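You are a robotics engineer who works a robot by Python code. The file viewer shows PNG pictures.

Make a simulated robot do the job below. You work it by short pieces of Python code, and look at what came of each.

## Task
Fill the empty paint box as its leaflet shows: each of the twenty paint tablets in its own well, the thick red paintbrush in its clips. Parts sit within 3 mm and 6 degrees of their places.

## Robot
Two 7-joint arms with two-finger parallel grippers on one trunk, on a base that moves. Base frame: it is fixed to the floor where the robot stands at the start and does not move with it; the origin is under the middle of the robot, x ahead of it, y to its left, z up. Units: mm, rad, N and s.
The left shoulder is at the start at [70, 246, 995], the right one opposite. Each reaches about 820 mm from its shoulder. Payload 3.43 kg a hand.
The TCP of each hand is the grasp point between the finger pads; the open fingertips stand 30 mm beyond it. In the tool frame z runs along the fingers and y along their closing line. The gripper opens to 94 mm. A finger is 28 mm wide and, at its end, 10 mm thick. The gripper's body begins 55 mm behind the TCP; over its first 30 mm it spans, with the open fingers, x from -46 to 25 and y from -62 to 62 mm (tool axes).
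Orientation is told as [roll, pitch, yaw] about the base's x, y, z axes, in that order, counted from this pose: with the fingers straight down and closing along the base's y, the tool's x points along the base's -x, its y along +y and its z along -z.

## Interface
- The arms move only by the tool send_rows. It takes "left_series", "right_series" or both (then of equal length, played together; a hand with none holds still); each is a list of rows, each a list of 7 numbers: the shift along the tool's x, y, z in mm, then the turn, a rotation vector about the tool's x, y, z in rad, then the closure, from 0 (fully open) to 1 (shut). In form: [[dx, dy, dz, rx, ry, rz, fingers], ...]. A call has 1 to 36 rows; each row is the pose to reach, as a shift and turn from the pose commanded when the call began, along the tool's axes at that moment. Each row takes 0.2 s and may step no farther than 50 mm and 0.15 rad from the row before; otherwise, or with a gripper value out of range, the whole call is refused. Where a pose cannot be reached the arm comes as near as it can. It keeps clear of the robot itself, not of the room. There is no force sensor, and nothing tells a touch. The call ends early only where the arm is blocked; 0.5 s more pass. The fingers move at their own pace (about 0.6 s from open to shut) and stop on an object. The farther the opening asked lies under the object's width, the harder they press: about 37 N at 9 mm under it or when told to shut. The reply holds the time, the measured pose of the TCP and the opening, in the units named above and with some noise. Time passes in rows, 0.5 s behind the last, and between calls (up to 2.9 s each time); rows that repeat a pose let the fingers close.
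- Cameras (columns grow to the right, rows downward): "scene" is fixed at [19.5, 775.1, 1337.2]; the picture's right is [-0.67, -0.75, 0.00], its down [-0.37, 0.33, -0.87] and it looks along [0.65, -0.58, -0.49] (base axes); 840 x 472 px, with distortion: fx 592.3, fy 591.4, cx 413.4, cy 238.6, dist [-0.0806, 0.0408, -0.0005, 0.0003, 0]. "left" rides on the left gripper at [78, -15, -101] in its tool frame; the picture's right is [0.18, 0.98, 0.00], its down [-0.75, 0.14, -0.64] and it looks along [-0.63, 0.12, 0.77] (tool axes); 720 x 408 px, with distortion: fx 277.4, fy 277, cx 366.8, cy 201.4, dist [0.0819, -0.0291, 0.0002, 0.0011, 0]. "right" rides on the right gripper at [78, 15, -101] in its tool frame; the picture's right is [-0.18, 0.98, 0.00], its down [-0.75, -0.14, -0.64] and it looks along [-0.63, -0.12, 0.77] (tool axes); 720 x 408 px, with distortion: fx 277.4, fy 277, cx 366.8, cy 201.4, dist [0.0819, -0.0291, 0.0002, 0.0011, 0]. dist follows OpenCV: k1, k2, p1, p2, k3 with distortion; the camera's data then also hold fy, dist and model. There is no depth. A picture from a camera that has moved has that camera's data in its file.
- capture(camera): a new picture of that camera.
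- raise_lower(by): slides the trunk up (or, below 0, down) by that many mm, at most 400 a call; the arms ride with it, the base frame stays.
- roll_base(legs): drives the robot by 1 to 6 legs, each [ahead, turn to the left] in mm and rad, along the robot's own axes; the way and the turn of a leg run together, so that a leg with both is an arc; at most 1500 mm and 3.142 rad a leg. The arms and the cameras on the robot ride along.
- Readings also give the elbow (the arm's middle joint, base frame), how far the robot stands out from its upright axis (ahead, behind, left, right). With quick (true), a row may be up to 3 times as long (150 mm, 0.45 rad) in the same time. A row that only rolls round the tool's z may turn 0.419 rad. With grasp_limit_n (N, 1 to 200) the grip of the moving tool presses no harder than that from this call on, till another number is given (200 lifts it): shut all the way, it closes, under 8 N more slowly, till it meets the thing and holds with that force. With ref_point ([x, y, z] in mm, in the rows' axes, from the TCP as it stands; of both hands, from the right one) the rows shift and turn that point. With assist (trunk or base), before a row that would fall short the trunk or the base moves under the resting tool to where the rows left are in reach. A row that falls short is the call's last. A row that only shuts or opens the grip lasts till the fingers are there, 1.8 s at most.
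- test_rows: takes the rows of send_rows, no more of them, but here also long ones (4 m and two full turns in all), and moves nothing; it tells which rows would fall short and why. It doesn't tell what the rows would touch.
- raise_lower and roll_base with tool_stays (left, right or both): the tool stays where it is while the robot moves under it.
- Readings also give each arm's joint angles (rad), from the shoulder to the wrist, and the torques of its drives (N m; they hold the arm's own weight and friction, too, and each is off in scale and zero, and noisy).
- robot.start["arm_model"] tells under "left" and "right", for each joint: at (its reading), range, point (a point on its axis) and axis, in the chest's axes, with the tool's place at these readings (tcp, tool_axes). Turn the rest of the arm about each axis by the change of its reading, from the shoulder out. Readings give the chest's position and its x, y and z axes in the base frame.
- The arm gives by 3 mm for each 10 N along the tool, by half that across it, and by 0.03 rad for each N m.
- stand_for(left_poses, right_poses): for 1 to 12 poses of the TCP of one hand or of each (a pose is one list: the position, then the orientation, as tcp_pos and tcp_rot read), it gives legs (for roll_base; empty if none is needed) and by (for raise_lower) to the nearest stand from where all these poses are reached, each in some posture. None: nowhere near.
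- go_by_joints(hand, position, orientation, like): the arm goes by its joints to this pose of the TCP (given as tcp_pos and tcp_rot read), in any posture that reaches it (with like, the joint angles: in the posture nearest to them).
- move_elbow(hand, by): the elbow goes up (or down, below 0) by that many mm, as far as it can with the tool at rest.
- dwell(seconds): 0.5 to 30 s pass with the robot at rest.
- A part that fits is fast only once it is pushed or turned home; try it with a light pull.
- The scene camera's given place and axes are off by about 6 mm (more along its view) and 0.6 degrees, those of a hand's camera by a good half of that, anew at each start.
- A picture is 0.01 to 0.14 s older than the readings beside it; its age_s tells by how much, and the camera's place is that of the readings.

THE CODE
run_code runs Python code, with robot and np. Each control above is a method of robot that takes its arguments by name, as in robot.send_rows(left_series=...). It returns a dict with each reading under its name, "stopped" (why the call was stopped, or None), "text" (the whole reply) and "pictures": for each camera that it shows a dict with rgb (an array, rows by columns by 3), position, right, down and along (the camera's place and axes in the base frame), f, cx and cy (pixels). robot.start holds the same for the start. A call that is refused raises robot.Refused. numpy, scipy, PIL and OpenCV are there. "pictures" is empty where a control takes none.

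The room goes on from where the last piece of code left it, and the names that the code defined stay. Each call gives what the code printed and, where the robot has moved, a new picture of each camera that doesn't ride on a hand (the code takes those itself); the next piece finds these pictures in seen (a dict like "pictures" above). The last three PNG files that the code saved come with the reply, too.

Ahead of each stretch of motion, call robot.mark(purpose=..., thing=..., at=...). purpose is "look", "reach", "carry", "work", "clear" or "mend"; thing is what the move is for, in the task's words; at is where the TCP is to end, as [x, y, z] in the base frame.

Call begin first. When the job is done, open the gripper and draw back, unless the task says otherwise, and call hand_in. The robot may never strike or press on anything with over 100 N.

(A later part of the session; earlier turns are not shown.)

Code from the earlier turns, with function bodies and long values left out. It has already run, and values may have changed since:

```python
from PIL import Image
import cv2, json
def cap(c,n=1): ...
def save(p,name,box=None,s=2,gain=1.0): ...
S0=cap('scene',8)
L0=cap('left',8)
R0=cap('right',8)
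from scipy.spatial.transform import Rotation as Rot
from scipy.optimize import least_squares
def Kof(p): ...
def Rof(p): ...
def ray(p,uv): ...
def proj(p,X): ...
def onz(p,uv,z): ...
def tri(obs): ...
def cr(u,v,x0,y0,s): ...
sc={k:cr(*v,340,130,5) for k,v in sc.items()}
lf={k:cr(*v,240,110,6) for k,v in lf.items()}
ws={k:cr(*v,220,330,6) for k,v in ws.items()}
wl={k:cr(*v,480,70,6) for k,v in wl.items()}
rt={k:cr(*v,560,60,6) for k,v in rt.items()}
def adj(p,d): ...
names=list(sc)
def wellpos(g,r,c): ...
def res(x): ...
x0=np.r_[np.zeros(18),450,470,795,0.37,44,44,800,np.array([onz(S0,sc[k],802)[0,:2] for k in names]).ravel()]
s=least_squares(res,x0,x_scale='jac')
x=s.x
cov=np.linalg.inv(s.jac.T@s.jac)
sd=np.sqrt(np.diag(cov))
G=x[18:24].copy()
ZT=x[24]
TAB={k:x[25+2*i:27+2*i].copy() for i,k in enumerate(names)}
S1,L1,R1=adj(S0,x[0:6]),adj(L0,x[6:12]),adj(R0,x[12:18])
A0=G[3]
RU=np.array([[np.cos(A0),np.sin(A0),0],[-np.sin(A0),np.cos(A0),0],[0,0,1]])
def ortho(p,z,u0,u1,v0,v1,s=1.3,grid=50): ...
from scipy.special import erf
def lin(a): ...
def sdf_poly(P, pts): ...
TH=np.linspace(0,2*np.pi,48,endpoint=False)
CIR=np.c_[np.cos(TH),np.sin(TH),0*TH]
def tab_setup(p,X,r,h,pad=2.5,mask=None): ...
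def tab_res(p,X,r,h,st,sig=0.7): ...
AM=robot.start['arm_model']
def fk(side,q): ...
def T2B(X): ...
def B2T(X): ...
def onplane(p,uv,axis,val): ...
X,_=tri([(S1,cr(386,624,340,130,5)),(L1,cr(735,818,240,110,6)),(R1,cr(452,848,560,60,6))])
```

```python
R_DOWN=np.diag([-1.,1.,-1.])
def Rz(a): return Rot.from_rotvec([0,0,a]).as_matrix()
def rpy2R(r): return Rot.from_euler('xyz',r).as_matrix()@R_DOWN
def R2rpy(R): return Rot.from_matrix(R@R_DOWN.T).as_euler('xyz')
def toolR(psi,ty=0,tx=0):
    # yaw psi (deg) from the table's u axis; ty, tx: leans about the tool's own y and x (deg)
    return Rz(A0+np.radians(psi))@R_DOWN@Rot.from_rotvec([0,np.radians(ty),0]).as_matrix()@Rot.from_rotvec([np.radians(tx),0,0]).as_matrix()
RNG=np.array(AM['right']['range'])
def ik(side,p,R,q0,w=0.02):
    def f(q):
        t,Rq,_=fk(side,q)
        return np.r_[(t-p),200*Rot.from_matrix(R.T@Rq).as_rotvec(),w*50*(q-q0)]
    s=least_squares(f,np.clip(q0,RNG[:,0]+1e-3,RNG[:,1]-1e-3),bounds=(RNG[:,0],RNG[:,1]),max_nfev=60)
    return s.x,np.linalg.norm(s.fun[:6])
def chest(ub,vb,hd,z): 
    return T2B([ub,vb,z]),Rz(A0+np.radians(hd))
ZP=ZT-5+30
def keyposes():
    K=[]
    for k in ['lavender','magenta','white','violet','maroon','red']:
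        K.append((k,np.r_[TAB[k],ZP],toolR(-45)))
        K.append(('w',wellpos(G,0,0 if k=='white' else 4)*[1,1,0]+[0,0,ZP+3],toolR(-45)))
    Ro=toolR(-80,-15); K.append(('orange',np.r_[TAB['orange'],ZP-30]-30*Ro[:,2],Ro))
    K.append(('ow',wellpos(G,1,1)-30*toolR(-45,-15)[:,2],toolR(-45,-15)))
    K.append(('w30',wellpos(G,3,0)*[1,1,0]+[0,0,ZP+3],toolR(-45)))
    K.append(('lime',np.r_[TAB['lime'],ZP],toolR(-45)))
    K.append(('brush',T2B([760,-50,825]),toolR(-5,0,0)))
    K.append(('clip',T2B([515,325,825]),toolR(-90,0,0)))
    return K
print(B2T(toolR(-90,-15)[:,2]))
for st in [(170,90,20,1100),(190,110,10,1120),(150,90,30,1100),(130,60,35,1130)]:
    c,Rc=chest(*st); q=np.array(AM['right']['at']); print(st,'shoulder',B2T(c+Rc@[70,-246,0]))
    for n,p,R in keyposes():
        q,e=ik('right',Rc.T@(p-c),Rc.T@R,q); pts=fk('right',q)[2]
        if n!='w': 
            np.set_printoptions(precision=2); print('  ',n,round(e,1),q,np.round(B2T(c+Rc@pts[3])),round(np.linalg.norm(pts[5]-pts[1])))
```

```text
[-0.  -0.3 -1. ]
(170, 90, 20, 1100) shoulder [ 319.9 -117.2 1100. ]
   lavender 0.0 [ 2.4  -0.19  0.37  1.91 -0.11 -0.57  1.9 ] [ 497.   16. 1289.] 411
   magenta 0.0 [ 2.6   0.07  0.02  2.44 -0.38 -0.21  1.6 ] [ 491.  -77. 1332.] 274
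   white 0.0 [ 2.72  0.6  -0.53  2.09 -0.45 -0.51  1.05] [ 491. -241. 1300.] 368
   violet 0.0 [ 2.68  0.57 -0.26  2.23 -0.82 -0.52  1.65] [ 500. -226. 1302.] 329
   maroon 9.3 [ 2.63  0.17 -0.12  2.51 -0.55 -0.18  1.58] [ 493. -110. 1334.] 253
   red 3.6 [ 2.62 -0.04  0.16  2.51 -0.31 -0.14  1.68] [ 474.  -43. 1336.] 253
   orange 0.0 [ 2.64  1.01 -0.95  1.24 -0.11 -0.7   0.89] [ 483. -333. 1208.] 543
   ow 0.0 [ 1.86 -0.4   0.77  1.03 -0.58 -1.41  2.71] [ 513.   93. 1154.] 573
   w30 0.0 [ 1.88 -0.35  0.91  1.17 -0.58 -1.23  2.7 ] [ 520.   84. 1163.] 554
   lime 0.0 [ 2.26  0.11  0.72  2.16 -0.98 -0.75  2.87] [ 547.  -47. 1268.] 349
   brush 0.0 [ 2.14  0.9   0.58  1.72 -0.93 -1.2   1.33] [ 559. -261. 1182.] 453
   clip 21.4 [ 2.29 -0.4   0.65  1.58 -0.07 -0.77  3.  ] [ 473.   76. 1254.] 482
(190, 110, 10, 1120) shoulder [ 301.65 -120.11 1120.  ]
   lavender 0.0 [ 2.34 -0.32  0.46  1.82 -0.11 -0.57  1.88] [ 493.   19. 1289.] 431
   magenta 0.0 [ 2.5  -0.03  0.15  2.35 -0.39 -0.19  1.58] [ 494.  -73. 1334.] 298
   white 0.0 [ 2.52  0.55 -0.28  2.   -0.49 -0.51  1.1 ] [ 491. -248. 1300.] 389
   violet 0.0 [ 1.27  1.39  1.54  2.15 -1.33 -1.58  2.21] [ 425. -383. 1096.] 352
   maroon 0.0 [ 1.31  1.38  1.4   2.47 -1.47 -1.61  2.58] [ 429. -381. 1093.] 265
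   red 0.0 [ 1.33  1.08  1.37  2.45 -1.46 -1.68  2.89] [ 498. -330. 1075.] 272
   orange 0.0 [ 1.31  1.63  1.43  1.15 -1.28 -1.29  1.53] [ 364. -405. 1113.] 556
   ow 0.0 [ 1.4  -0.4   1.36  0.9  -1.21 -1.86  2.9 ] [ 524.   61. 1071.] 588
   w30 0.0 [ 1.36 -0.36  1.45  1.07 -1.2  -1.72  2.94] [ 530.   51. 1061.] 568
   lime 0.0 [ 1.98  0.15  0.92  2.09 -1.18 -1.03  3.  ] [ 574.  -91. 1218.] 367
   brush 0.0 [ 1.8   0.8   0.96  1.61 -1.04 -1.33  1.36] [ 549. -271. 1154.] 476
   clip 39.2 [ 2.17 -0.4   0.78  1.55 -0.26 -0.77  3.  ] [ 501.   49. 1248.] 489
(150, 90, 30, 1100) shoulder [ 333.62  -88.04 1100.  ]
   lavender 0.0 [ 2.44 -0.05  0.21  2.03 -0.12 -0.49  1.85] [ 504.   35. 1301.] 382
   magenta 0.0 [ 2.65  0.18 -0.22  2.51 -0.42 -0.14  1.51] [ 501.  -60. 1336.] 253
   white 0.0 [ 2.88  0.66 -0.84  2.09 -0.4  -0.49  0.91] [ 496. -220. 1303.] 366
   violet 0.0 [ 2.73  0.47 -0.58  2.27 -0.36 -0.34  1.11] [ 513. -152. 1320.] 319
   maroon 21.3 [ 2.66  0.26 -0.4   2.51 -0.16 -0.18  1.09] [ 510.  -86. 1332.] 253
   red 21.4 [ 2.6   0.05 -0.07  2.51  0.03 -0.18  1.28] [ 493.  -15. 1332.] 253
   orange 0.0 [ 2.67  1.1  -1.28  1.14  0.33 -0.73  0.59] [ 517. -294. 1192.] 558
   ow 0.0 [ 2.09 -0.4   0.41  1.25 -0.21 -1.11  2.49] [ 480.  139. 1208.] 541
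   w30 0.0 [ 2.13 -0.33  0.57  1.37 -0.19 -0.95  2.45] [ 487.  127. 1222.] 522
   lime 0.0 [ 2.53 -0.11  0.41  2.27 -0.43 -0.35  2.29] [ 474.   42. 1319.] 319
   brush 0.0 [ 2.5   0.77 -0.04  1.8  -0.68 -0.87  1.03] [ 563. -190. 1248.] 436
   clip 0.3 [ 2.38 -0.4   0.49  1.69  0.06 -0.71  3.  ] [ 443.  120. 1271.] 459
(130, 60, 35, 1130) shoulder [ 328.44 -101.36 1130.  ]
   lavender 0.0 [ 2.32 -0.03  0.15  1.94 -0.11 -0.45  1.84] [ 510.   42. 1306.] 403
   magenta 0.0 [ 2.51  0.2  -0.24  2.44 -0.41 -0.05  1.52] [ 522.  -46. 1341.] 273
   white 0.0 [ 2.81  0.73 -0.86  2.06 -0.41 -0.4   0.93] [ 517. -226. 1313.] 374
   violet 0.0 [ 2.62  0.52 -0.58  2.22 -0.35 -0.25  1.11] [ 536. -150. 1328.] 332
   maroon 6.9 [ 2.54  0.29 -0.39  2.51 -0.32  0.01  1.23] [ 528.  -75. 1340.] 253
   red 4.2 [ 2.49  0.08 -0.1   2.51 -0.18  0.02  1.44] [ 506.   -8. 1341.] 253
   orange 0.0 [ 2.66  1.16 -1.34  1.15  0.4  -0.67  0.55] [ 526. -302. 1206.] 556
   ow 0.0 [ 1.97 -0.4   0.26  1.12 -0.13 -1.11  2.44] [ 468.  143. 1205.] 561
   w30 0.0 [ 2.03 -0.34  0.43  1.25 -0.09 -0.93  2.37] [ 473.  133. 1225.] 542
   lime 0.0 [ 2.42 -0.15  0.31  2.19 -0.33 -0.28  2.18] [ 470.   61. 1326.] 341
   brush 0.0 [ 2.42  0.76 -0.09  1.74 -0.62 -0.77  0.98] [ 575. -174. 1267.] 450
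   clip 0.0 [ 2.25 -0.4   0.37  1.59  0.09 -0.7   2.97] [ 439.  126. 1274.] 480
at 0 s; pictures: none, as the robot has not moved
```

```python
def swivel_solutions(side,p,R,n=60,seed=0):
    rng=np.random.default_rng(seed); out=[]
    for i in range(n):
        q0=np.r_[rng.uniform(0.8,2.9),rng.uniform(0,1.6),rng.uniform(-0.5,1.8),1.8,rng.uniform(-2.5,2.5),rng.uniform(-2.3,2.3),rng.uniform(-2.8,2.8)]
        q,e=ik(side,p,R,q0,0.002)
        if e<0.5: out.append(q)
    return np.array(out)
def keyL():
    K=[]
    for k,w in [('lavender',(0,4)),('white',(0,0)),('violet',(1,4)),('red',(1,2)),('lime',(2,0)),('mint',(3,0)),('black',(3,4))]:
        K.append((k,np.r_[TAB[k],ZP],toolR(-45)))
        K.append(('w%d%d'%w,wellpos(G,*w)*[1,1,0]+[0,0,ZP+3],toolR(-45)))
    K.append(('brush',T2B([750,-50,825]),toolR(-5,0,0)))
    K.append(('clip',T2B([515,325,825]),toolR(-90,0,0)))
    return K
st=(130,-50,-15,1060)
c,Rc=chest(*st); print('L shoulder',B2T(c+Rc@[70,246,0]))
n,p,R=keyL()[0]
Q=swivel_solutions('left',Rc.T@(p-c),Rc.T@R,30)
for q in Q[np.argsort(Q[:,5])]: print(q,np.round(B2T(c+Rc@fk('left',q)[2][3])))
q=np.array(AM['left']['at'])
for n,p,R in keyL():
    q,e=ik('left',Rc.T@(p-c),Rc.T@R,q); pts=fk('left',q)[2]
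    print('  ',n,round(e,1),q,np.round(B2T(c+Rc@pts[3])),round(np.linalg.norm(pts[5]-pts[1])))
```

```text
L shoulder [ 261.28  169.5  1060.  ]
[ 1.31  1.43  1.68  2.16 -1.13 -1.77  0.76] [ 400.  425. 1046.]
[ 1.52  1.43  1.47  2.16 -1.13 -1.74  0.74] [ 401.  425. 1053.]
[ 1.62  1.43  1.36  2.16 -1.13 -1.72  0.74] [ 402.  425. 1057.]
[ 1.76  1.42  1.21  2.16 -1.13 -1.69  0.73] [ 402.  424. 1063.]
[ 2.1   1.39  0.85  2.16 -1.12 -1.62  0.7 ] [ 405.  422. 1081.]
[ 2.41  1.31  0.5   2.16 -1.11 -1.5   0.65] [ 409.  415. 1110.]
[ 2.59  1.16  0.27  2.16 -1.07 -1.32  0.58] [ 415.  400. 1149.]
[ 2.68  0.47 -0.08  2.16 -0.58 -0.67  0.01] [ 432.  263. 1277.]
[ 2.68  0.45 -0.09  2.16 -0.54 -0.65 -0.03] [ 432.  257. 1279.]
[ 2.54 -0.2  -0.35  2.16  0.87 -0.65 -1.17] [ 428.   76. 1279.]
[ 2.54 -0.17 -0.33  2.16  0.83 -0.63 -1.14] [ 429.   83. 1282.]
[ 2.67  0.37 -0.12  2.16 -0.42 -0.6  -0.15] [ 433.  236. 1286.]
[ 2.57 -0.09 -0.3   2.16  0.65 -0.58 -1.03] [ 430.  105. 1288.]
[ 2.66  0.32 -0.14  2.16 -0.32 -0.58 -0.24] [ 433.  222. 1289.]
[ 2.64  0.19 -0.18  2.16 -0.03 -0.53 -0.49] [ 433.  186. 1295.]
[ 2.57 -0.08 -0.29  2.16 -2.81  0.58  1.83] [ 430.  108. 1289.]
[ 2.68  0.42 -0.1   2.16  2.32  0.63  2.75] [ 432.  249. 1282.]
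[ 2.53 -0.21 -0.35  2.16 -2.59  0.66  1.62] [ 428.   74. 1278.]
[ 2.5  -0.29 -0.4   2.16 -2.46  0.73  1.5 ] [ 426.   50. 1268.]
[2.58 1.17 0.28 2.16 1.32 1.33 2.97] [ 415.  401. 1147.]
[2.46 1.28 0.44 2.16 1.2  1.46 2.94] [ 411.  413. 1118.]
[2.03 1.4  0.92 2.16 1.04 1.64 2.87] [ 404.  423. 1076.]
[1.98 1.41 0.98 2.16 1.02 1.65 2.86] [ 404.  423. 1073.]
[1.75 1.42 1.22 2.16 0.98 1.69 2.84] [ 402.  424. 1063.]
[0.78 1.4  2.24 2.16 0.81 1.87 2.74] [ 396.  425. 1021.]
   lavender 26.0 [ 2.69  0.76  0.04  2.25  1.57  0.86 -3.  ] [ 427.  331. 1237.] 326
   w04 53.3 [ 2.71  0.69 -0.14  2.15  1.57  0.68 -3.  ] [ 424.  320. 1249.] 351
   white 11.1 [ 1.8  -0.01  1.06  1.16  1.57  1.41 -3.  ] [ 530.   69. 1111.] 556
   w00 82.2 [ 2.73  0.55 -0.59  2.09  1.57  0.23 -3.  ] [ 418.  300. 1268.] 367
   violet 0.0 [ 2.11  0.14  0.74  1.56  1.95  1.11 -3.  ] [ 518.  121. 1189.] 486
   w14 45.0 [ 2.8   0.68 -0.22  2.26  1.57  0.67 -3.  ] [ 407.  324. 1259.] 323
   red 0.0 [ 2.5   0.36  0.49  2.29  1.89  0.76 -2.69] [ 465.  207. 1265.] 314
   w12 61.0 [ 2.83  0.58 -0.47  2.25  1.57  0.42 -3.  ] [ 399.  308. 1276.] 325
   lime 4.4 [ 2.92  0.77 -0.15  2.51  1.57  0.84 -3.  ] [ 385.  349. 1253.] 253
   w20 67.1 [ 2.8   0.45 -0.76  2.27  1.57  0.09 -3.  ] [ 400.  283. 1289.] 319
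   mint 40.2 [ 2.55  0.74  0.15  2.08  1.57  0.86 -3.  ] [ 452.  317. 1224.] 370
   w30 0.0 [ 2.47  0.15 -0.92  2.14  0.99 -0.72 -1.89] [ 461.  185. 1271.] 355
   black 0.0 [ 2.67 -0.4  -0.04  2.25  0.96 -0.62 -0.93] [ 375.   23. 1284.] 324
   w34 0.0 [ 2.67 -0.03 -0.49  2.38  0.75 -0.49 -1.41] [ 413.  134. 1306.] 290
   brush 0.0 [ 2.16 -0.4  -0.25  1.27  0.83 -1.13  0.36] [ 466.    5. 1185.] 538
   clip 0.0 [ 2.97  0.41 -0.76  2.34 -0.29 -0.48 -1.64] [ 360.  283. 1310.] 301
at 0 s; pictures: none, as the robot has not moved
```

```python
st0=robot.start
def tool_of(r,side): return np.array(r[side+'_tcp_pos'],float),rpy2R(r[side+'_tcp_rot'])
tp,tR=tool_of(st0,'left')
np.set_printoptions(precision=4)
print(tR.T@(L0['position']-tp), Rof(L0)@tR)
tp2,tR2=tool_of(st0,'right'); print(tR2.T@(R0['position']-tp2), Rof(R0)@tR2)
def overlay(p,name,box,s,curves=(),pts=(),gain=1.3):
    a=np.clip(p['rgb']*gain,0,255).astype(np.uint8)
    im=np.array(Image.fromarray(a).crop(box).resize((int((box[2]-box[0])*s),int((box[3]-box[1])*s)),Image.BICUBIC))
    f=lambda uv:((np.array(uv)+0.5-np.array(box[:2]))*s-0.5)
    for c in curves:
        cv2.polylines(im,[np.round(f(c)*16).astype(np.int32)],True,(0,255,0),1,cv2.LINE_AA,4)
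    for q in pts:
        q=f(q); cv2.circle(im,(int(round(q[0])),int(round(q[1]))),3,(255,0,0),-1)
    if name: Image.fromarray(im).save(name)
    return im
def fing(sg,gap,z0=0): 
    y=sg*gap/2
    return [np.array([[14,y,30],[-14,y,30],[-14,y,z0],[14,y,z0]]),np.array([[14,y,30],[-14,y,30],[-14,y+10*sg,30],[14,y+10*sg,30]])]
cv=[proj(L0,tp+c@tR.T) for sg in(1,-1) for c in fing(sg,94)]
overlay(L0,'a.png',(200,100,320,260),8,cv,gain=1.8)
overlay(L0,'b.png',(430,135,570,295),8,cv,gain=1.8)
# rim profiles in the scene picture
from scipy.ndimage import map_coordinates
import matplotlib; matplotlib.use('Agg'); import matplotlib.pyplot as plt
def samp(p,X,ch=2):
    uv=proj(p,X); return map_coordinates(p['rgb'][...,ch],[uv[:,1],uv[:,0]],order=3)
fig,ax=plt.subplots(2,1,figsize=(14,10))
vs=np.arange(195,225,0.1)
for ch in (0,2):
    ax[0].plot(vs,np.mean([samp(S1,T2B(np.c_[0*vs+u,vs,0*vs+785.7]),ch) for u in np.r_[556:564:1.,594:602:1.,632:640:1.]],0))
vs=np.arange(-22,22,0.1); d=B2T(wellpos(G,1,2)-S1['position']); print(d); 
prof=[]
for k in ws:
    w=wellpos(G,*k); d=w-S1['position']; d[2]=0; d/=np.linalg.norm(d)
    prof.append(samp(S1,w*[1,1,0]+[0,0,785.7]+vs[:,None]*d))
ax[1].plot(vs,np.mean(prof,0)); ax[0].grid(); ax[1].grid(); plt.savefig('c.png'); plt.close()
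```

```text
[  79.2316  -15.7416 -100.9   ] [[ 0.1825  0.9832  0.0001]
 [-0.7542  0.1401 -0.6415]
 [-0.6308  0.117   0.7671]]
[  76.6698   15.5544 -100.069 ] [[-0.185   0.9827  0.0029]
 [-0.7553 -0.1403 -0.6402]
 [-0.6288 -0.1206  0.7682]]
Traceback (most recent call last):
  File "code11", line 26, in <module>
    import matplotlib; matplotlib.use('Agg'); import matplotlib.pyplot as plt
    ^^^^^^^^^^^^^^^^^
ModuleNotFoundError: No module named 'matplotlib'
at 0 s; pictures: a.png, b.png
```

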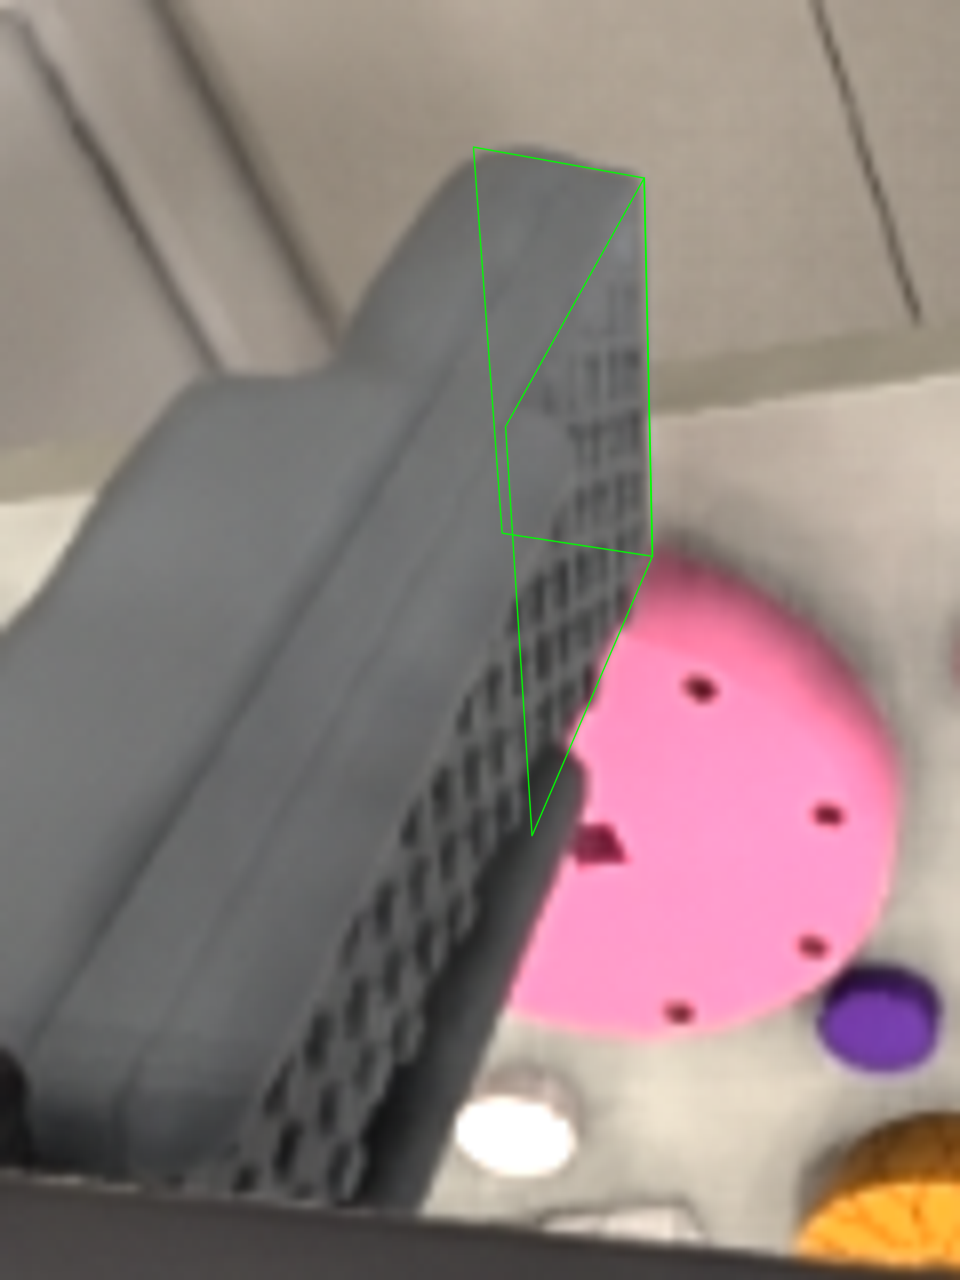

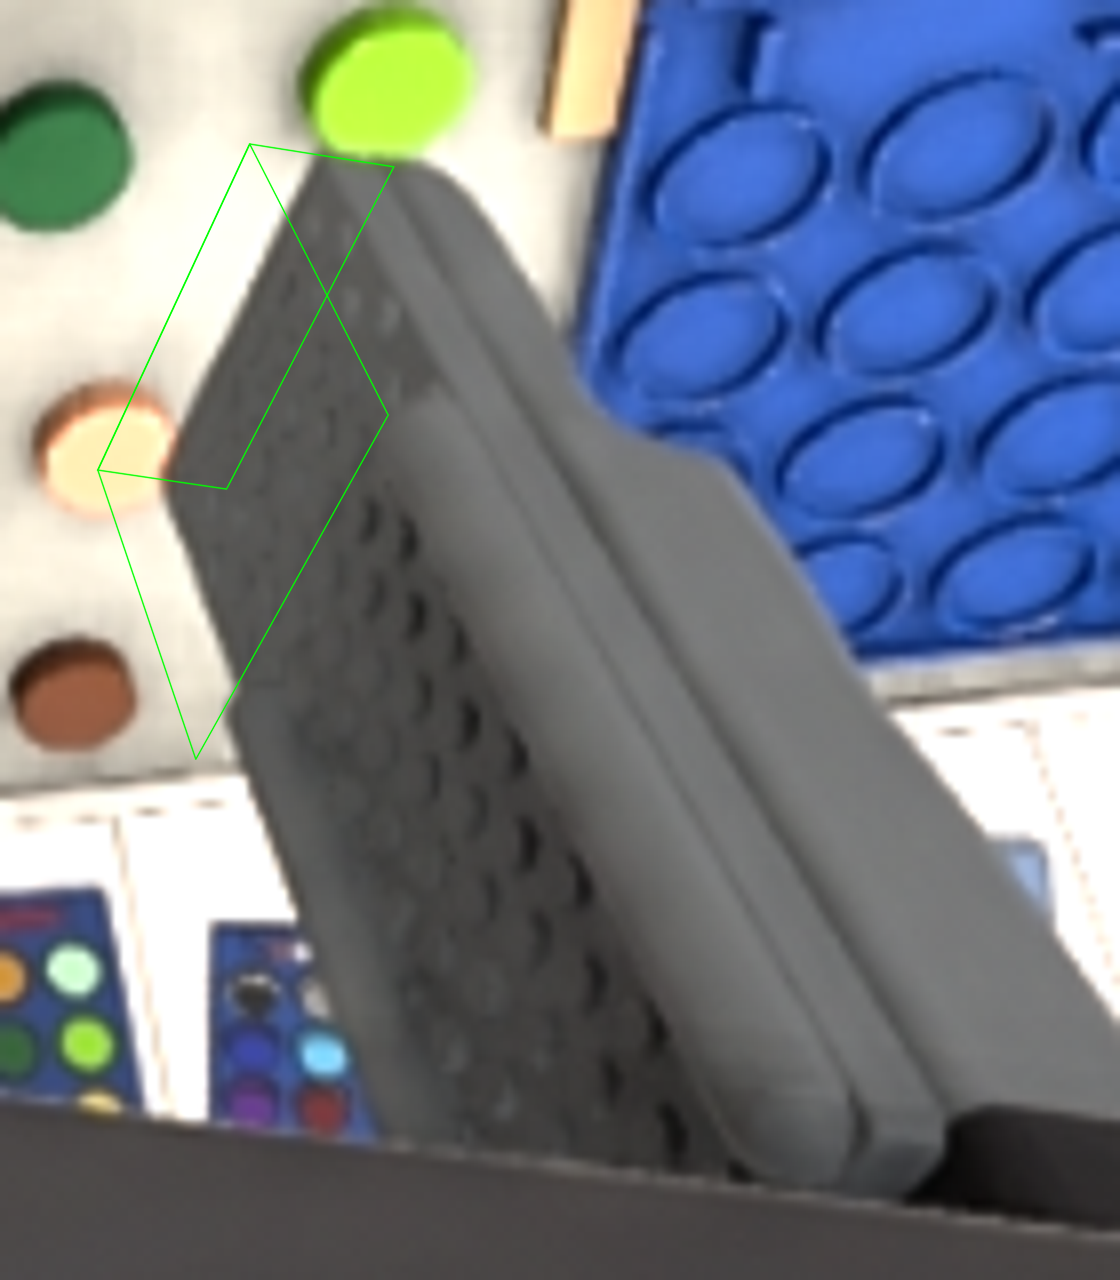

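```python
LOG=[]
def show(r,keys=('time_s','stopped','left_tcp_pos','left_tcp_rot','left_finger_gap','left_joint angles','left_elbow','right_tcp_pos','right_tcp_rot','right_finger_gap','right_elbow','robot x, y, heading','chest position')):
    print({k:r.get(k) for k in keys if k in r})
robot.mark(purpose='reach',thing='white paint tablet',at=[float(TAB['white'][0]),float(TAB['white'][1]),float(ZP)])
r=robot.raise_lower(by=185); LOG.append(r); print(r['text']); print(list(r['pictures']))
L2=cap('left',4); R2=cap('right',4); r2=r
r=robot.roll_base(legs=[[160,0.087]]); LOG.append(r); print(r['text'])
L3=cap('left',6); R3=cap('right',6); r3=r
save(L3,'a.png',None,2,1.3); save(R3,'b.png',None,2,1.3)
```

```text
time_s: 3.0
left_tcp_pos: [330.8, 141.1, 1249.7]
left_tcp_rot: [0.0, 0.0, 0.002]
left_finger_gap: 94.1
left_joint angles: [2.581, 0.815, 1.328, 2.025, 1.649, 2.162, -2.698]
left_joint torques: [9.45, -2.99, 5.42, -5.83, 0.05, 0.13, -0.04]
left_elbow: [195.1, 436.1, 1360.9]
right_tcp_pos: [380.0, -185.7, 1233.0]
right_tcp_rot: [0.004, -0.003, 0.002]
right_finger_gap: 94.0
right_joint angles: [2.958, 0.689, 0.731, 1.96, -0.031, -1.871, 1.395]
right_joint torques: [12.07, -2.72, 5.4, -7.33, 0.02, 0.06, -0.06]
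right_elbow: [134.6, -417.9, 1408.2]
trunk travel left (down, up): [-760.0, 80.0]
robot x, y, heading: [-0.3, -3.8, 0.004]
stands out: [434.0, 272.0, 506.0, 494.0]
chest position: [0.2, -0.2, 1179.5]
chest axes: [[1.0, 0.0, -0.0003], [0.0, 1.0, 0.0], [0.0003, 0.0, 1.0]]
[]
time_s: 4.8
left_tcp_pos: [478.5, 175.8, 1250.0]
left_tcp_rot: [0.001, 0.002, 0.086]
left_finger_gap: 94.1
left_joint angles: [2.583, 0.813, 1.33, 2.025, 1.651, 2.162, -2.698]
left_joint torques: [8.86, -2.47, 5.52, -5.73, 0.1, 0.14, -0.05]
left_elbow: [313.5, 456.5, 1362.5]
right_tcp_pos: [558.3, -147.7, 1232.3]
right_tcp_rot: [0.002, 0.003, 0.085]
right_finger_gap: 94.0
right_joint angles: [2.96, 0.691, 0.73, 1.96, -0.031, -1.873, 1.395]
right_joint torques: [11.59, -2.53, 5.38, -7.32, 0.02, -0.01, -0.04]
right_elbow: [330.3, -395.3, 1407.8]
trunk travel left (down, up): [-760.0, 80.0]
robot x, y, heading: [158.6, 10.6, 0.083]
stands out: [436.0, 272.0, 506.0, 493.0]
chest position: [163.0, 7.4, 1180.7]
chest axes: [[0.9964, 0.0843, -0.0019], [-0.0843, 0.9964, -0.0002], [0.0019, 0.0004, 1.0]]
at 5 s; pictures: scene, a.png, b.png
```

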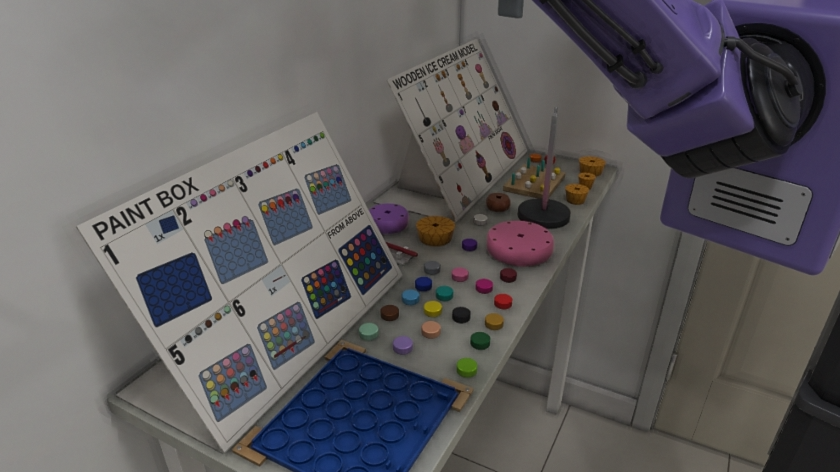

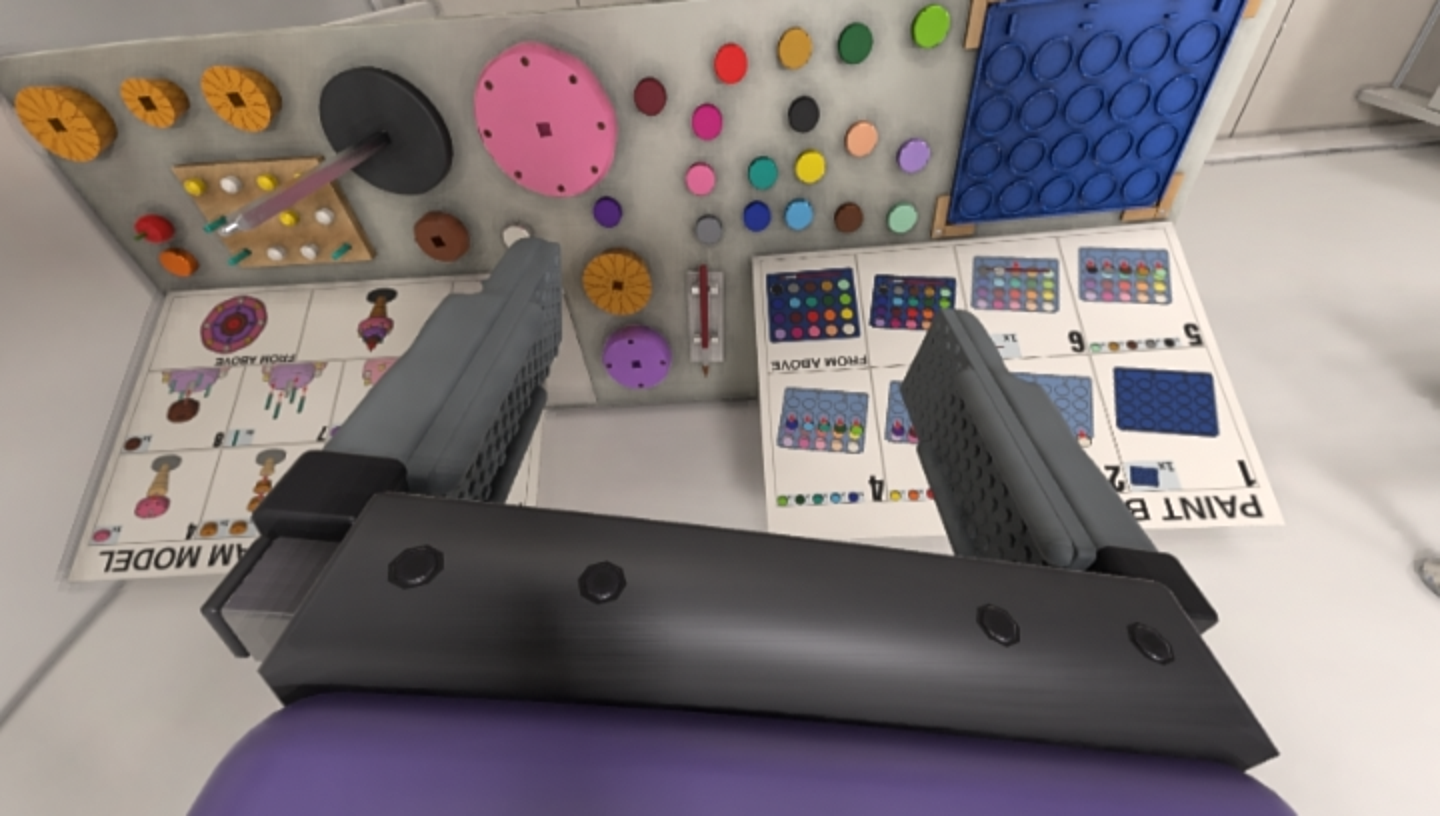

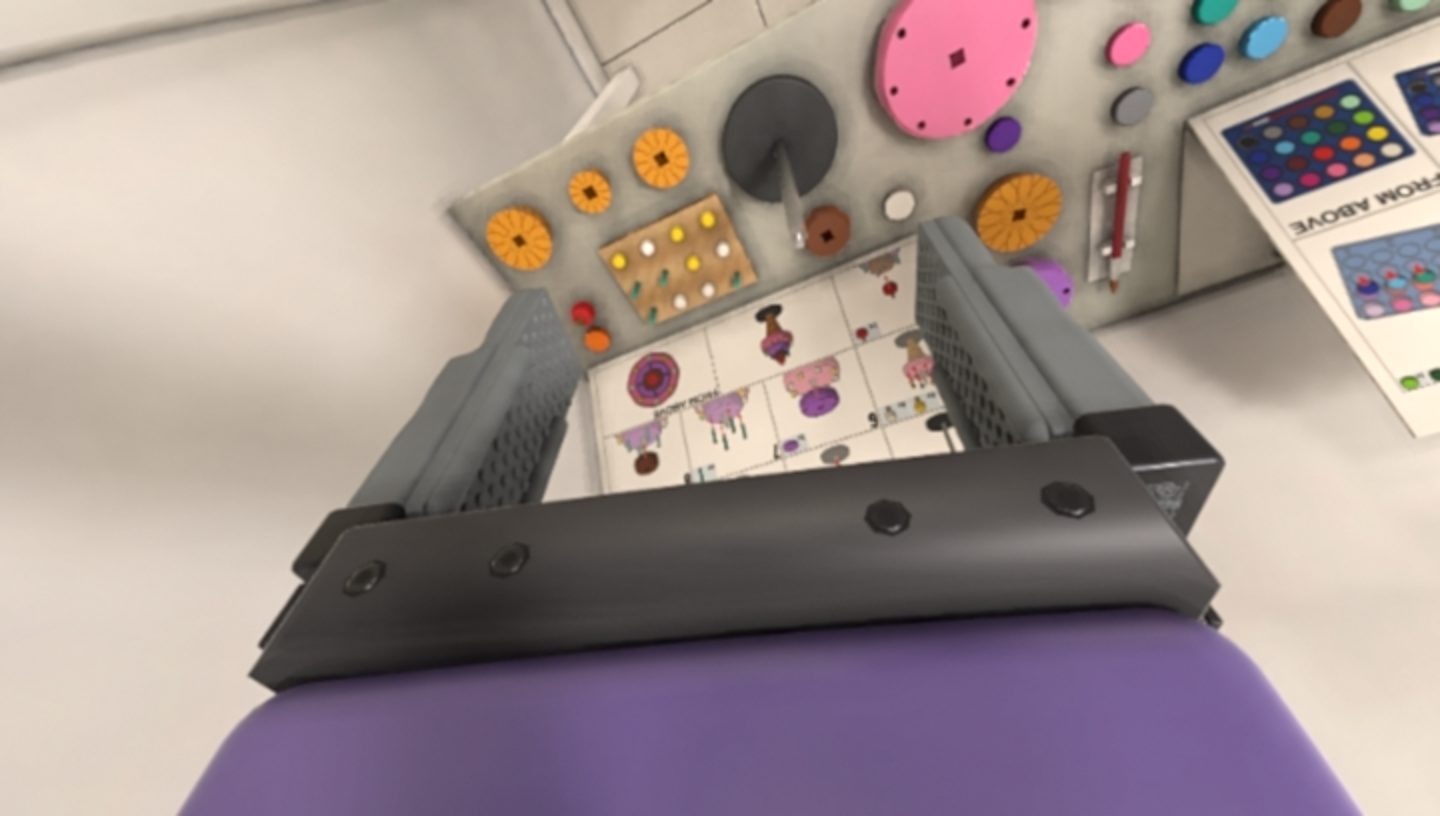

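```python
S3=cap('scene',8)
def gray(p): return p['rgb']
# finger / body mask for hand cameras: polygons from tool-frame boxes
def box_pts(x0,x1,y0,y1,z0,z1): return np.array([[x,y,z] for x in(x0,x1) for y in(y0,y1) for z in(z0,z1)],float)
def nomcam(side):
    sg=1 if side=='left' else -1
    p=dict(L0 if side=='left' else R0); p.pop('reads',None)
    p['position']=np.array([78,-15*sg,-101.])
    al=np.array([-78,15*sg,95.]); al/=np.linalg.norm(al); rt_=np.array([0.1845*sg,0.9828,0]); 
    al=np.array([-0.6305,0.1182*sg,0.7671]); p['right'],p['along']=rt_,al; p['down']=np.cross(al,rt_)
    return p
def handmask(side,gap,grow=4,held=False):
    c=nomcam(side); m=np.zeros((408,720),np.uint8)
    for sg in(1,-1):
        for b in [box_pts(-14.5,14.5,sg*(gap/2+1),sg*(gap/2+11),10,31),box_pts(-15,15,sg*(gap/2-0.5),sg*(gap/2+19),-50,10)]:
            cv2.fillConvexPoly(m,cv2.convexHull(np.round(proj(c,b)).astype(np.int32)),1)
    poly=[(100,290),(190,245),(585,288),(640,380),(650,408),(90,408)] if side=='left' else [(125,335),(170,265),(555,217),(612,290),(690,408),(88,408)]
    cv2.fillPoly(m,[np.array(poly,np.int32)],1)
    return cv2.dilate(m,np.ones((2*grow+1,2*grow+1),np.uint8))==0
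RT,HT=14.0,10.0
def fit_tab(p,X,mask=None,free_z=False,minfrac=0.9,its=2,sig0=0.75):
    X=np.array(X,float); uv=proj(p,X+CIR*RT); c=(X-p['position'])@Rof(p).T
    H,W=p['rgb'].shape[:2]
    if c[2]<50 or abs(c[0]/c[2])>1.35 or abs(c[1]/c[2])>0.8: return None
    ok=(uv[:,0]>1)&(uv[:,0]<W-2)&(uv[:,1]>1)&(uv[:,1]<H-2)
    if ok.mean()<minfrac: return None
    if mask is not None and mask[uv[ok,1].astype(int),uv[ok,0].astype(int)].sum()/len(uv)<minfrac: return None
    d=X-p['position']; d/=np.linalg.norm(d); sig=sig0
    for it in range(its):
        st=tab_setup(p,X,RT,HT,pad=4 if it==0 else 2.5,mask=mask)
        f=lambda y:tab_res(p,X+[y[0],y[1],0]+d*y[2],RT,HT,st,sig*(1.5 if it==0 else 1))
        s=least_squares(f,np.zeros(3),x_scale=[1,1,5],max_nfev=15,method='lm' ) 
        X=X+[s.x[0],s.x[1],0]+d*s.x[2]
    return X,np.sqrt(np.mean(s.fun**2))
RIN,ROUT,HR=15.0,16.7,3.5
def ring_setup(p,X,mask=None,rmax=19.0,rmin=10.0):
    A=proj(p,np.r_[X+CIR*rmax,X+CIR*rmax+[0,0,HR]]); H,W=p['rgb'].shape[:2]
    x0,y0=np.floor(A.min(0)).astype(int); x1,y1=np.ceil(A.max(0)).astype(int)
    xs,ys=np.meshgrid(np.arange(max(x0,0),min(x1+1,W)),np.arange(max(y0,0),min(y1+1,H)))
    pts=np.c_[xs.ravel(),ys.ravel()]
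    if len(pts)==0: return None
    k=sdf_poly(A,pts.astype(float))>0
    k&=sdf_poly(proj(p,X+CIR*rmin+[0,0,HR/2]),pts.astype(float))<0
    n0=k.sum()
    if mask is not None: k&=mask[pts[:,1],pts[:,0]]
    pts=pts[k]; col=p['rgb'][pts[:,1],pts[:,0]].astype(float)
    k=(col[:,2]>col[:,0]*1.35+3)&(col[:,2]>col[:,1]*1.2); pts=pts[k]; col=col[k]
    if len(pts)<20: return None
    Q=onz(p,pts,X[2]+HR/2)-X
    return pts.astype(float),col[:,2]+0.5*col[:,1],Q,len(pts)/max(n0,1)
def ring_res(p,X,st,rin=None,rout=None,h=None,sig=0.75):
    rin=rin or RIN; rout=rout or ROUT; h=h or HR
    pts,col,Q,_=st; S=lambda P:sdf_poly(P,pts); E=lambda d:0.5+0.5*erf(d/sig/1.414)
    to=proj(p,X+CIR*rout+[0,0,h]); bo=proj(p,X+CIR*rout); ti=proj(p,X+CIR*rin+[0,0,h]); bi=proj(p,X+CIR*rin)
    dti=S(ti); a=E(S(np.r_[to,bo])); b=E(S(to)); c=E(dti); d=E(np.minimum(dti,S(bi)))
    ow=np.clip(a-b,0,1); iw=np.clip(c-d,0,1); rr=np.linalg.norm(Q[:,:2],axis=1); qx,qy=Q[:,0]/rr,Q[:,1]/rr
    B=np.c_[1-a,(1-a)*qx,(1-a)*qy,ow,ow*qx,ow*qy,b-c,iw,iw*qx,iw*qy,d,d*(rr-13)/3,d*qx,d*qy]
    k=np.linalg.solve(B.T@B+1e-2*np.eye(B.shape[1]),B.T@col)
    return B@k-col
def fit_ring(p,X,mask=None,minfrac=0.8,its=2):
    X=np.array(X,float); c=(X-p['position'])@Rof(p).T
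    if c[2]<50 or abs(c[0]/c[2])>1.3 or abs(c[1]/c[2])>0.75: return None
    uv=proj(p,X+CIR*RIN); H,W=p['rgb'].shape[:2]
    ok=(uv[:,0]>1)&(uv[:,0]<W-2)&(uv[:,1]>1)&(uv[:,1]<H-2)
    if ok.mean()<minfrac: return None
    for it in range(its):
        st=ring_setup(p,X,mask)
        if st is None or st[3]<minfrac: return None
        s=least_squares(lambda y:ring_res(p,X+[y[0],y[1],0],st,sig=1.1 if it==0 else 0.75),np.zeros(2),max_nfev=15,method='lm')
        X=X+[s.x[0],s.x[1],0]
    return X,np.sqrt(np.mean(s.fun**2))
import time; t0=time.time()
MOUNT={'scene':x[0:6].copy(),'left':x[6:12].copy(),'right':x[12:18].copy()}
GR=np.r_[G[:2],G[2]-HR/2,G[3]]
def well(r,c,g=None):
    g=GR if g is None else g
    return wellpos(np.r_[g,38,38],r,c)
WELLS=[(r,c) for r in range(4) for c in range(5)]
VIEWS=[]
def addview(p,side,gap=94,tabs=None,wells=None,shift=None,mask=None,verbose=True):
    q=adj(p,MOUNT[side]) 
    if shift is not None: q=adj(q,shift)
    if mask is None: mask=None if side=='scene' else handmask(side,gap)
    V=dict(p=p,side=side,tab={},well={},d=np.zeros(6))
    for k in (names if tabs is None else tabs):
        X0=np.r_[TAB[k],ZT]; o=fit_tab(q,X0,mask)
        if o is None: continue
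        X,e=o; Xz=onz(q,proj(q,X),ZT)[0]
        if np.linalg.norm(Xz-X0)<6 and abs(np.linalg.norm(X-q['position'])/np.linalg.norm(X0-q['position'])-1)<0.06: V['tab'][k]=(proj(q,X)[0],np.linalg.norm(X-q['position']),e)
    for k in (WELLS if wells is None else wells):
        X0=well(*k); o=fit_ring(q,X0,mask)
        if o is None: continue
        if np.linalg.norm(o[0]-X0)<6: V['well'][k]=(proj(q,o[0]+[0,0,HR/2])[0],o[1])
    if verbose: print(side,len(V['tab']),len(V['well']))
    return V
VIEWS=[addview(S3,'scene'),addview(L0,'left'),addview(R0,'right'),addview(L2,'left'),addview(R2,'right'),addview(L3,'left'),addview(R3,'right')]
print(time.time()-t0)
```

```text
scene 20 18
left 15 15
right 7 0
left 18 18
right 15 0
left 18 20
right 7 0
18.503211498260498
at 5 s; pictures: none, as the robot has not moved
```

```python
from scipy.sparse import lil_matrix
FC={'left':[((14,-1),cr(640,178,200,100,8)),((-14,-1),cr(655,557,200,100,8)),((14,1),cr(320,152,430,135,8)),((-14,1),cr(165,480,430,135,8))]}
CAMT={s:nomcam(s) for s in('left','right')}
SID=['scene','left','right']
def BA(views,verbose=True,sp=0.7,sr=0.002):
    global MOUNT,GR,ZT,TAB,TIPY,RSC
    nv=len(views); nt=len(names)
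    x0=np.r_[MOUNT['scene'],MOUNT['left'],MOUNT['right'],GR,ZT,TIPY,RSC,np.array([TAB[k] for k in names]).ravel(),np.array([v['d'] for v in views]).ravel()]
    o0=25; o1=25+2*nt
    def vres(x,i):
        v=views[i]; m=x[6*SID.index(v['side']):][:6]; d=x[o1+6*i:][:6]; c=adj(adj(v['p'],m),d)
        sc_=v['side']=='scene'
        o=[d[:3]/(0.01 if sc_ else sp),d[3:]/(1e-5 if sc_ else sr)]
        ks=list(v['tab'])
        if ks:
            X=np.array([[*x[o0+2*names.index(k):][:2],x[22]] for k in ks]); D=np.array([v['tab'][k][1] for k in ks])
            o.append(((proj(c,X)-np.array([v['tab'][k][0] for k in ks]))/0.25).ravel())
            o.append((np.linalg.norm(X-c['position'],axis=1)*x[24]/D-1)/(0.004+D*3e-5))
        ks=list(v['well'])
        if ks:
            X=np.array([well(*k,x[18:22])+[0,0,HR/2] for k in ks])
            o.append(((proj(c,X)-np.array([v['well'][k][0] for k in ks]))/0.25).ravel())
        return np.concatenate(o)
    def pri(x):
        o=[x[0:3]/np.array([4,4,6]),x[3:6]/0.008,x[6:9]/2.2,x[9:12]/0.005,x[12:15]/2.2,x[15:18]/0.005,[(x[23]-2.2)/1.5],[(x[24]-1)/0.015]]
        for s_,L in FC.items():
            c=adj(CAMT[s_],x[6*SID.index(s_):][:6])
            for (fx,sg),uv in L: o.append((proj(c,[fx,sg*(47+x[23]),30])[0]-uv)/0.6)
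        return np.concatenate(o)
    def f(x): return np.concatenate([pri(x)]+[vres(x,i) for i in range(nv)])
    eps=np.full(len(x0),1e-3)
    for b in [3,9,15]+[o1+6*i+3 for i in range(nv)]: eps[b:b+3]=1e-6
    eps[21]=1e-6; eps[24]=1e-5
    x=x0.copy()
    for it in range(5):
        blocks=[pri(x)]+[vres(x,i) for i in range(nv)]; off=np.cumsum([0]+[len(b) for b in blocks]); r=np.concatenate(blocks)
        J=np.zeros((len(r),len(x)))
        for j in range(25):
            y=x.copy(); y[j]+=eps[j]; J[:off[1],j]=(pri(y)-blocks[0])/eps[j]
        for i,v in enumerate(views):
            b=6*SID.index(v['side']); js=list(range(b,b+6))+list(range(18,25))+list(range(o1+6*i,o1+6*i+6))+[o0+2*names.index(k)+e for k in v['tab'] for e in(0,1)]
            for j in js:
                y=x.copy(); y[j]+=eps[j]; J[off[i+1]:off[i+2],j]=(vres(y,i)-blocks[i+1])/eps[j]
        w=1/np.sqrt(1+(r/2.5)**2) if it>0 else np.ones(len(r)); w[:off[1]]=1
        H=(J*w[:,None]).T@(J*w[:,None])+np.diag(1e-12/eps**2); x=x-np.linalg.solve(H,(J*w[:,None]).T@(r*w))
    sd=np.sqrt(np.diag(np.linalg.inv(H)))
    for i,s_ in enumerate(SID): MOUNT[s_]=x[6*i:6*i+6].copy()
    GR=x[18:22].copy(); ZT=x[22]; TIPY=x[23]; RSC=x[24]
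    for i,k in enumerate(names): TAB[k]=x[o0+2*i:o0+2*i+2].copy()
    for i,v in enumerate(views): v['d']=x[o1+6*i:][:6].copy(); v['cam']=adj(adj(v['p'],MOUNT[v['side']]),v['d']); v['rms']=np.sqrt(np.mean(vres(x,i)**2))
    if verbose:
        np.set_printoptions(precision=2)
        for i,s_ in enumerate(SID): print(s_,MOUNT[s_]*[1,1,1,1e3,1e3,1e3],'sd',sd[6*i:6*i+6]*[1,1,1,1e3,1e3,1e3])
        print('grid',GR[:3],round(GR[3],4),'ZT',round(ZT,2),'tipy',round(TIPY,2),'rsc',round(RSC,4),'sd',sd[18:25]); print('pri',pri(x)[18:])
        for v in views[-8:]: print(v['side'],round(v['rms'],2),v['d']*[1,1,1,1e3,1e3,1e3])
TIPY=2.2; RSC=1.0
BA(VIEWS)
for k in names: print(k,TAB[k],B2T([*TAB[k],0])[:2])
Image.fromarray(ortho(VIEWS[5]['cam'],ZT-10,440,900,-720,460)).save('a.png')
Image.fromarray(ortho(VIEWS[6]['cam'],ZT,480,760,-680,-100,s=2.6,grid=20)).save('b.png')
Image.fromarray(ortho(VIEWS[0]['cam'],ZT,480,760,-680,-100,s=2.6,grid=20)).save('c.png')
```

```text
scene [-3.56 -1.11  1.66 12.61 -0.21 -3.49] sd [1.87 1.56 1.31 1.19 2.05 1.71]
left [-2.82 -2.05  0.8   2.19  1.71 -2.01] sd [0.35 0.38 1.16 1.89 1.96 1.76]
right [-1.45  2.98 -2.66 -1.05  0.25  4.12] sd [1.09 1.4  1.39 2.31 2.31 2.09]
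grid [461.01 489.78 785.57] 0.3444 ZT 791.64 tipy 1.9 rsc 1.003 sd [1.21 0.71 1.29 0.   1.28 0.41 0.  ]
pri [-0.2   0.2   0.53 -0.43 -0.71  0.34  0.57  0.14 -0.8   0.12]
scene 0.44 [-0. -0.  0.  0. -0. -0.]
left 0.43 [-0.01  0.21 -0.44  1.11 -0.8  -0.14]
right 0.46 [-0.07  0.18  0.1   0.21  0.15 -0.23]
left 0.44 [ 0.14 -0.32  0.15 -0.69 -0.05  0.09]
right 0.46 [ 0.12 -0.07 -0.11 -0.62 -0.78  1.05]
left 0.65 [-0.01 -0.27  0.56 -0.28  0.24  0.22]
right 0.73 [-0.2   0.2  -0.26  0.24  0.66 -0.11]
white [698.48  -1.38] [ 656.81 -237.66]
violet [646.86  84.18] [ 637.18 -139.68]
grey [636.78 187.83] [662.77 -38.74]
pink [589.15 167.86] [611.2  -41.41]
maroon [533.58 109.05] [539.   -77.94]
dblue [610.26 231.5 ] [652.6   11.33]
magenta [539.45 162.52] [562.62 -29.61]
teal [568.12 224.79] [610.68  19.28]
lblue [596.32 271.98] [653.18  54.14]
red [490.75 171.82] [519.94  -4.38]
yellow [550.4  266.92] [608.26  64.92]
black [510.78 245.28] [563.64  57.97]
brown [587.82 322.55] [662.29 104.61]
ochre [466.13 220.99] [513.41  50.22]
mint [572.92 374.22] [665.76 158.27]
peach [515.51 303.75] [587.88 111.39]
dgreen [450.52 268.63] [514.84 100.33]
lavender [516.77 357.12] [607.13 161.18]
lime [424.18 323.5 ] [508.63 160.88]
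orange [ 824.07 -335.92] [ 661.78 -594.96]
at 5 s; pictures: a.png, b.png, c.png
```

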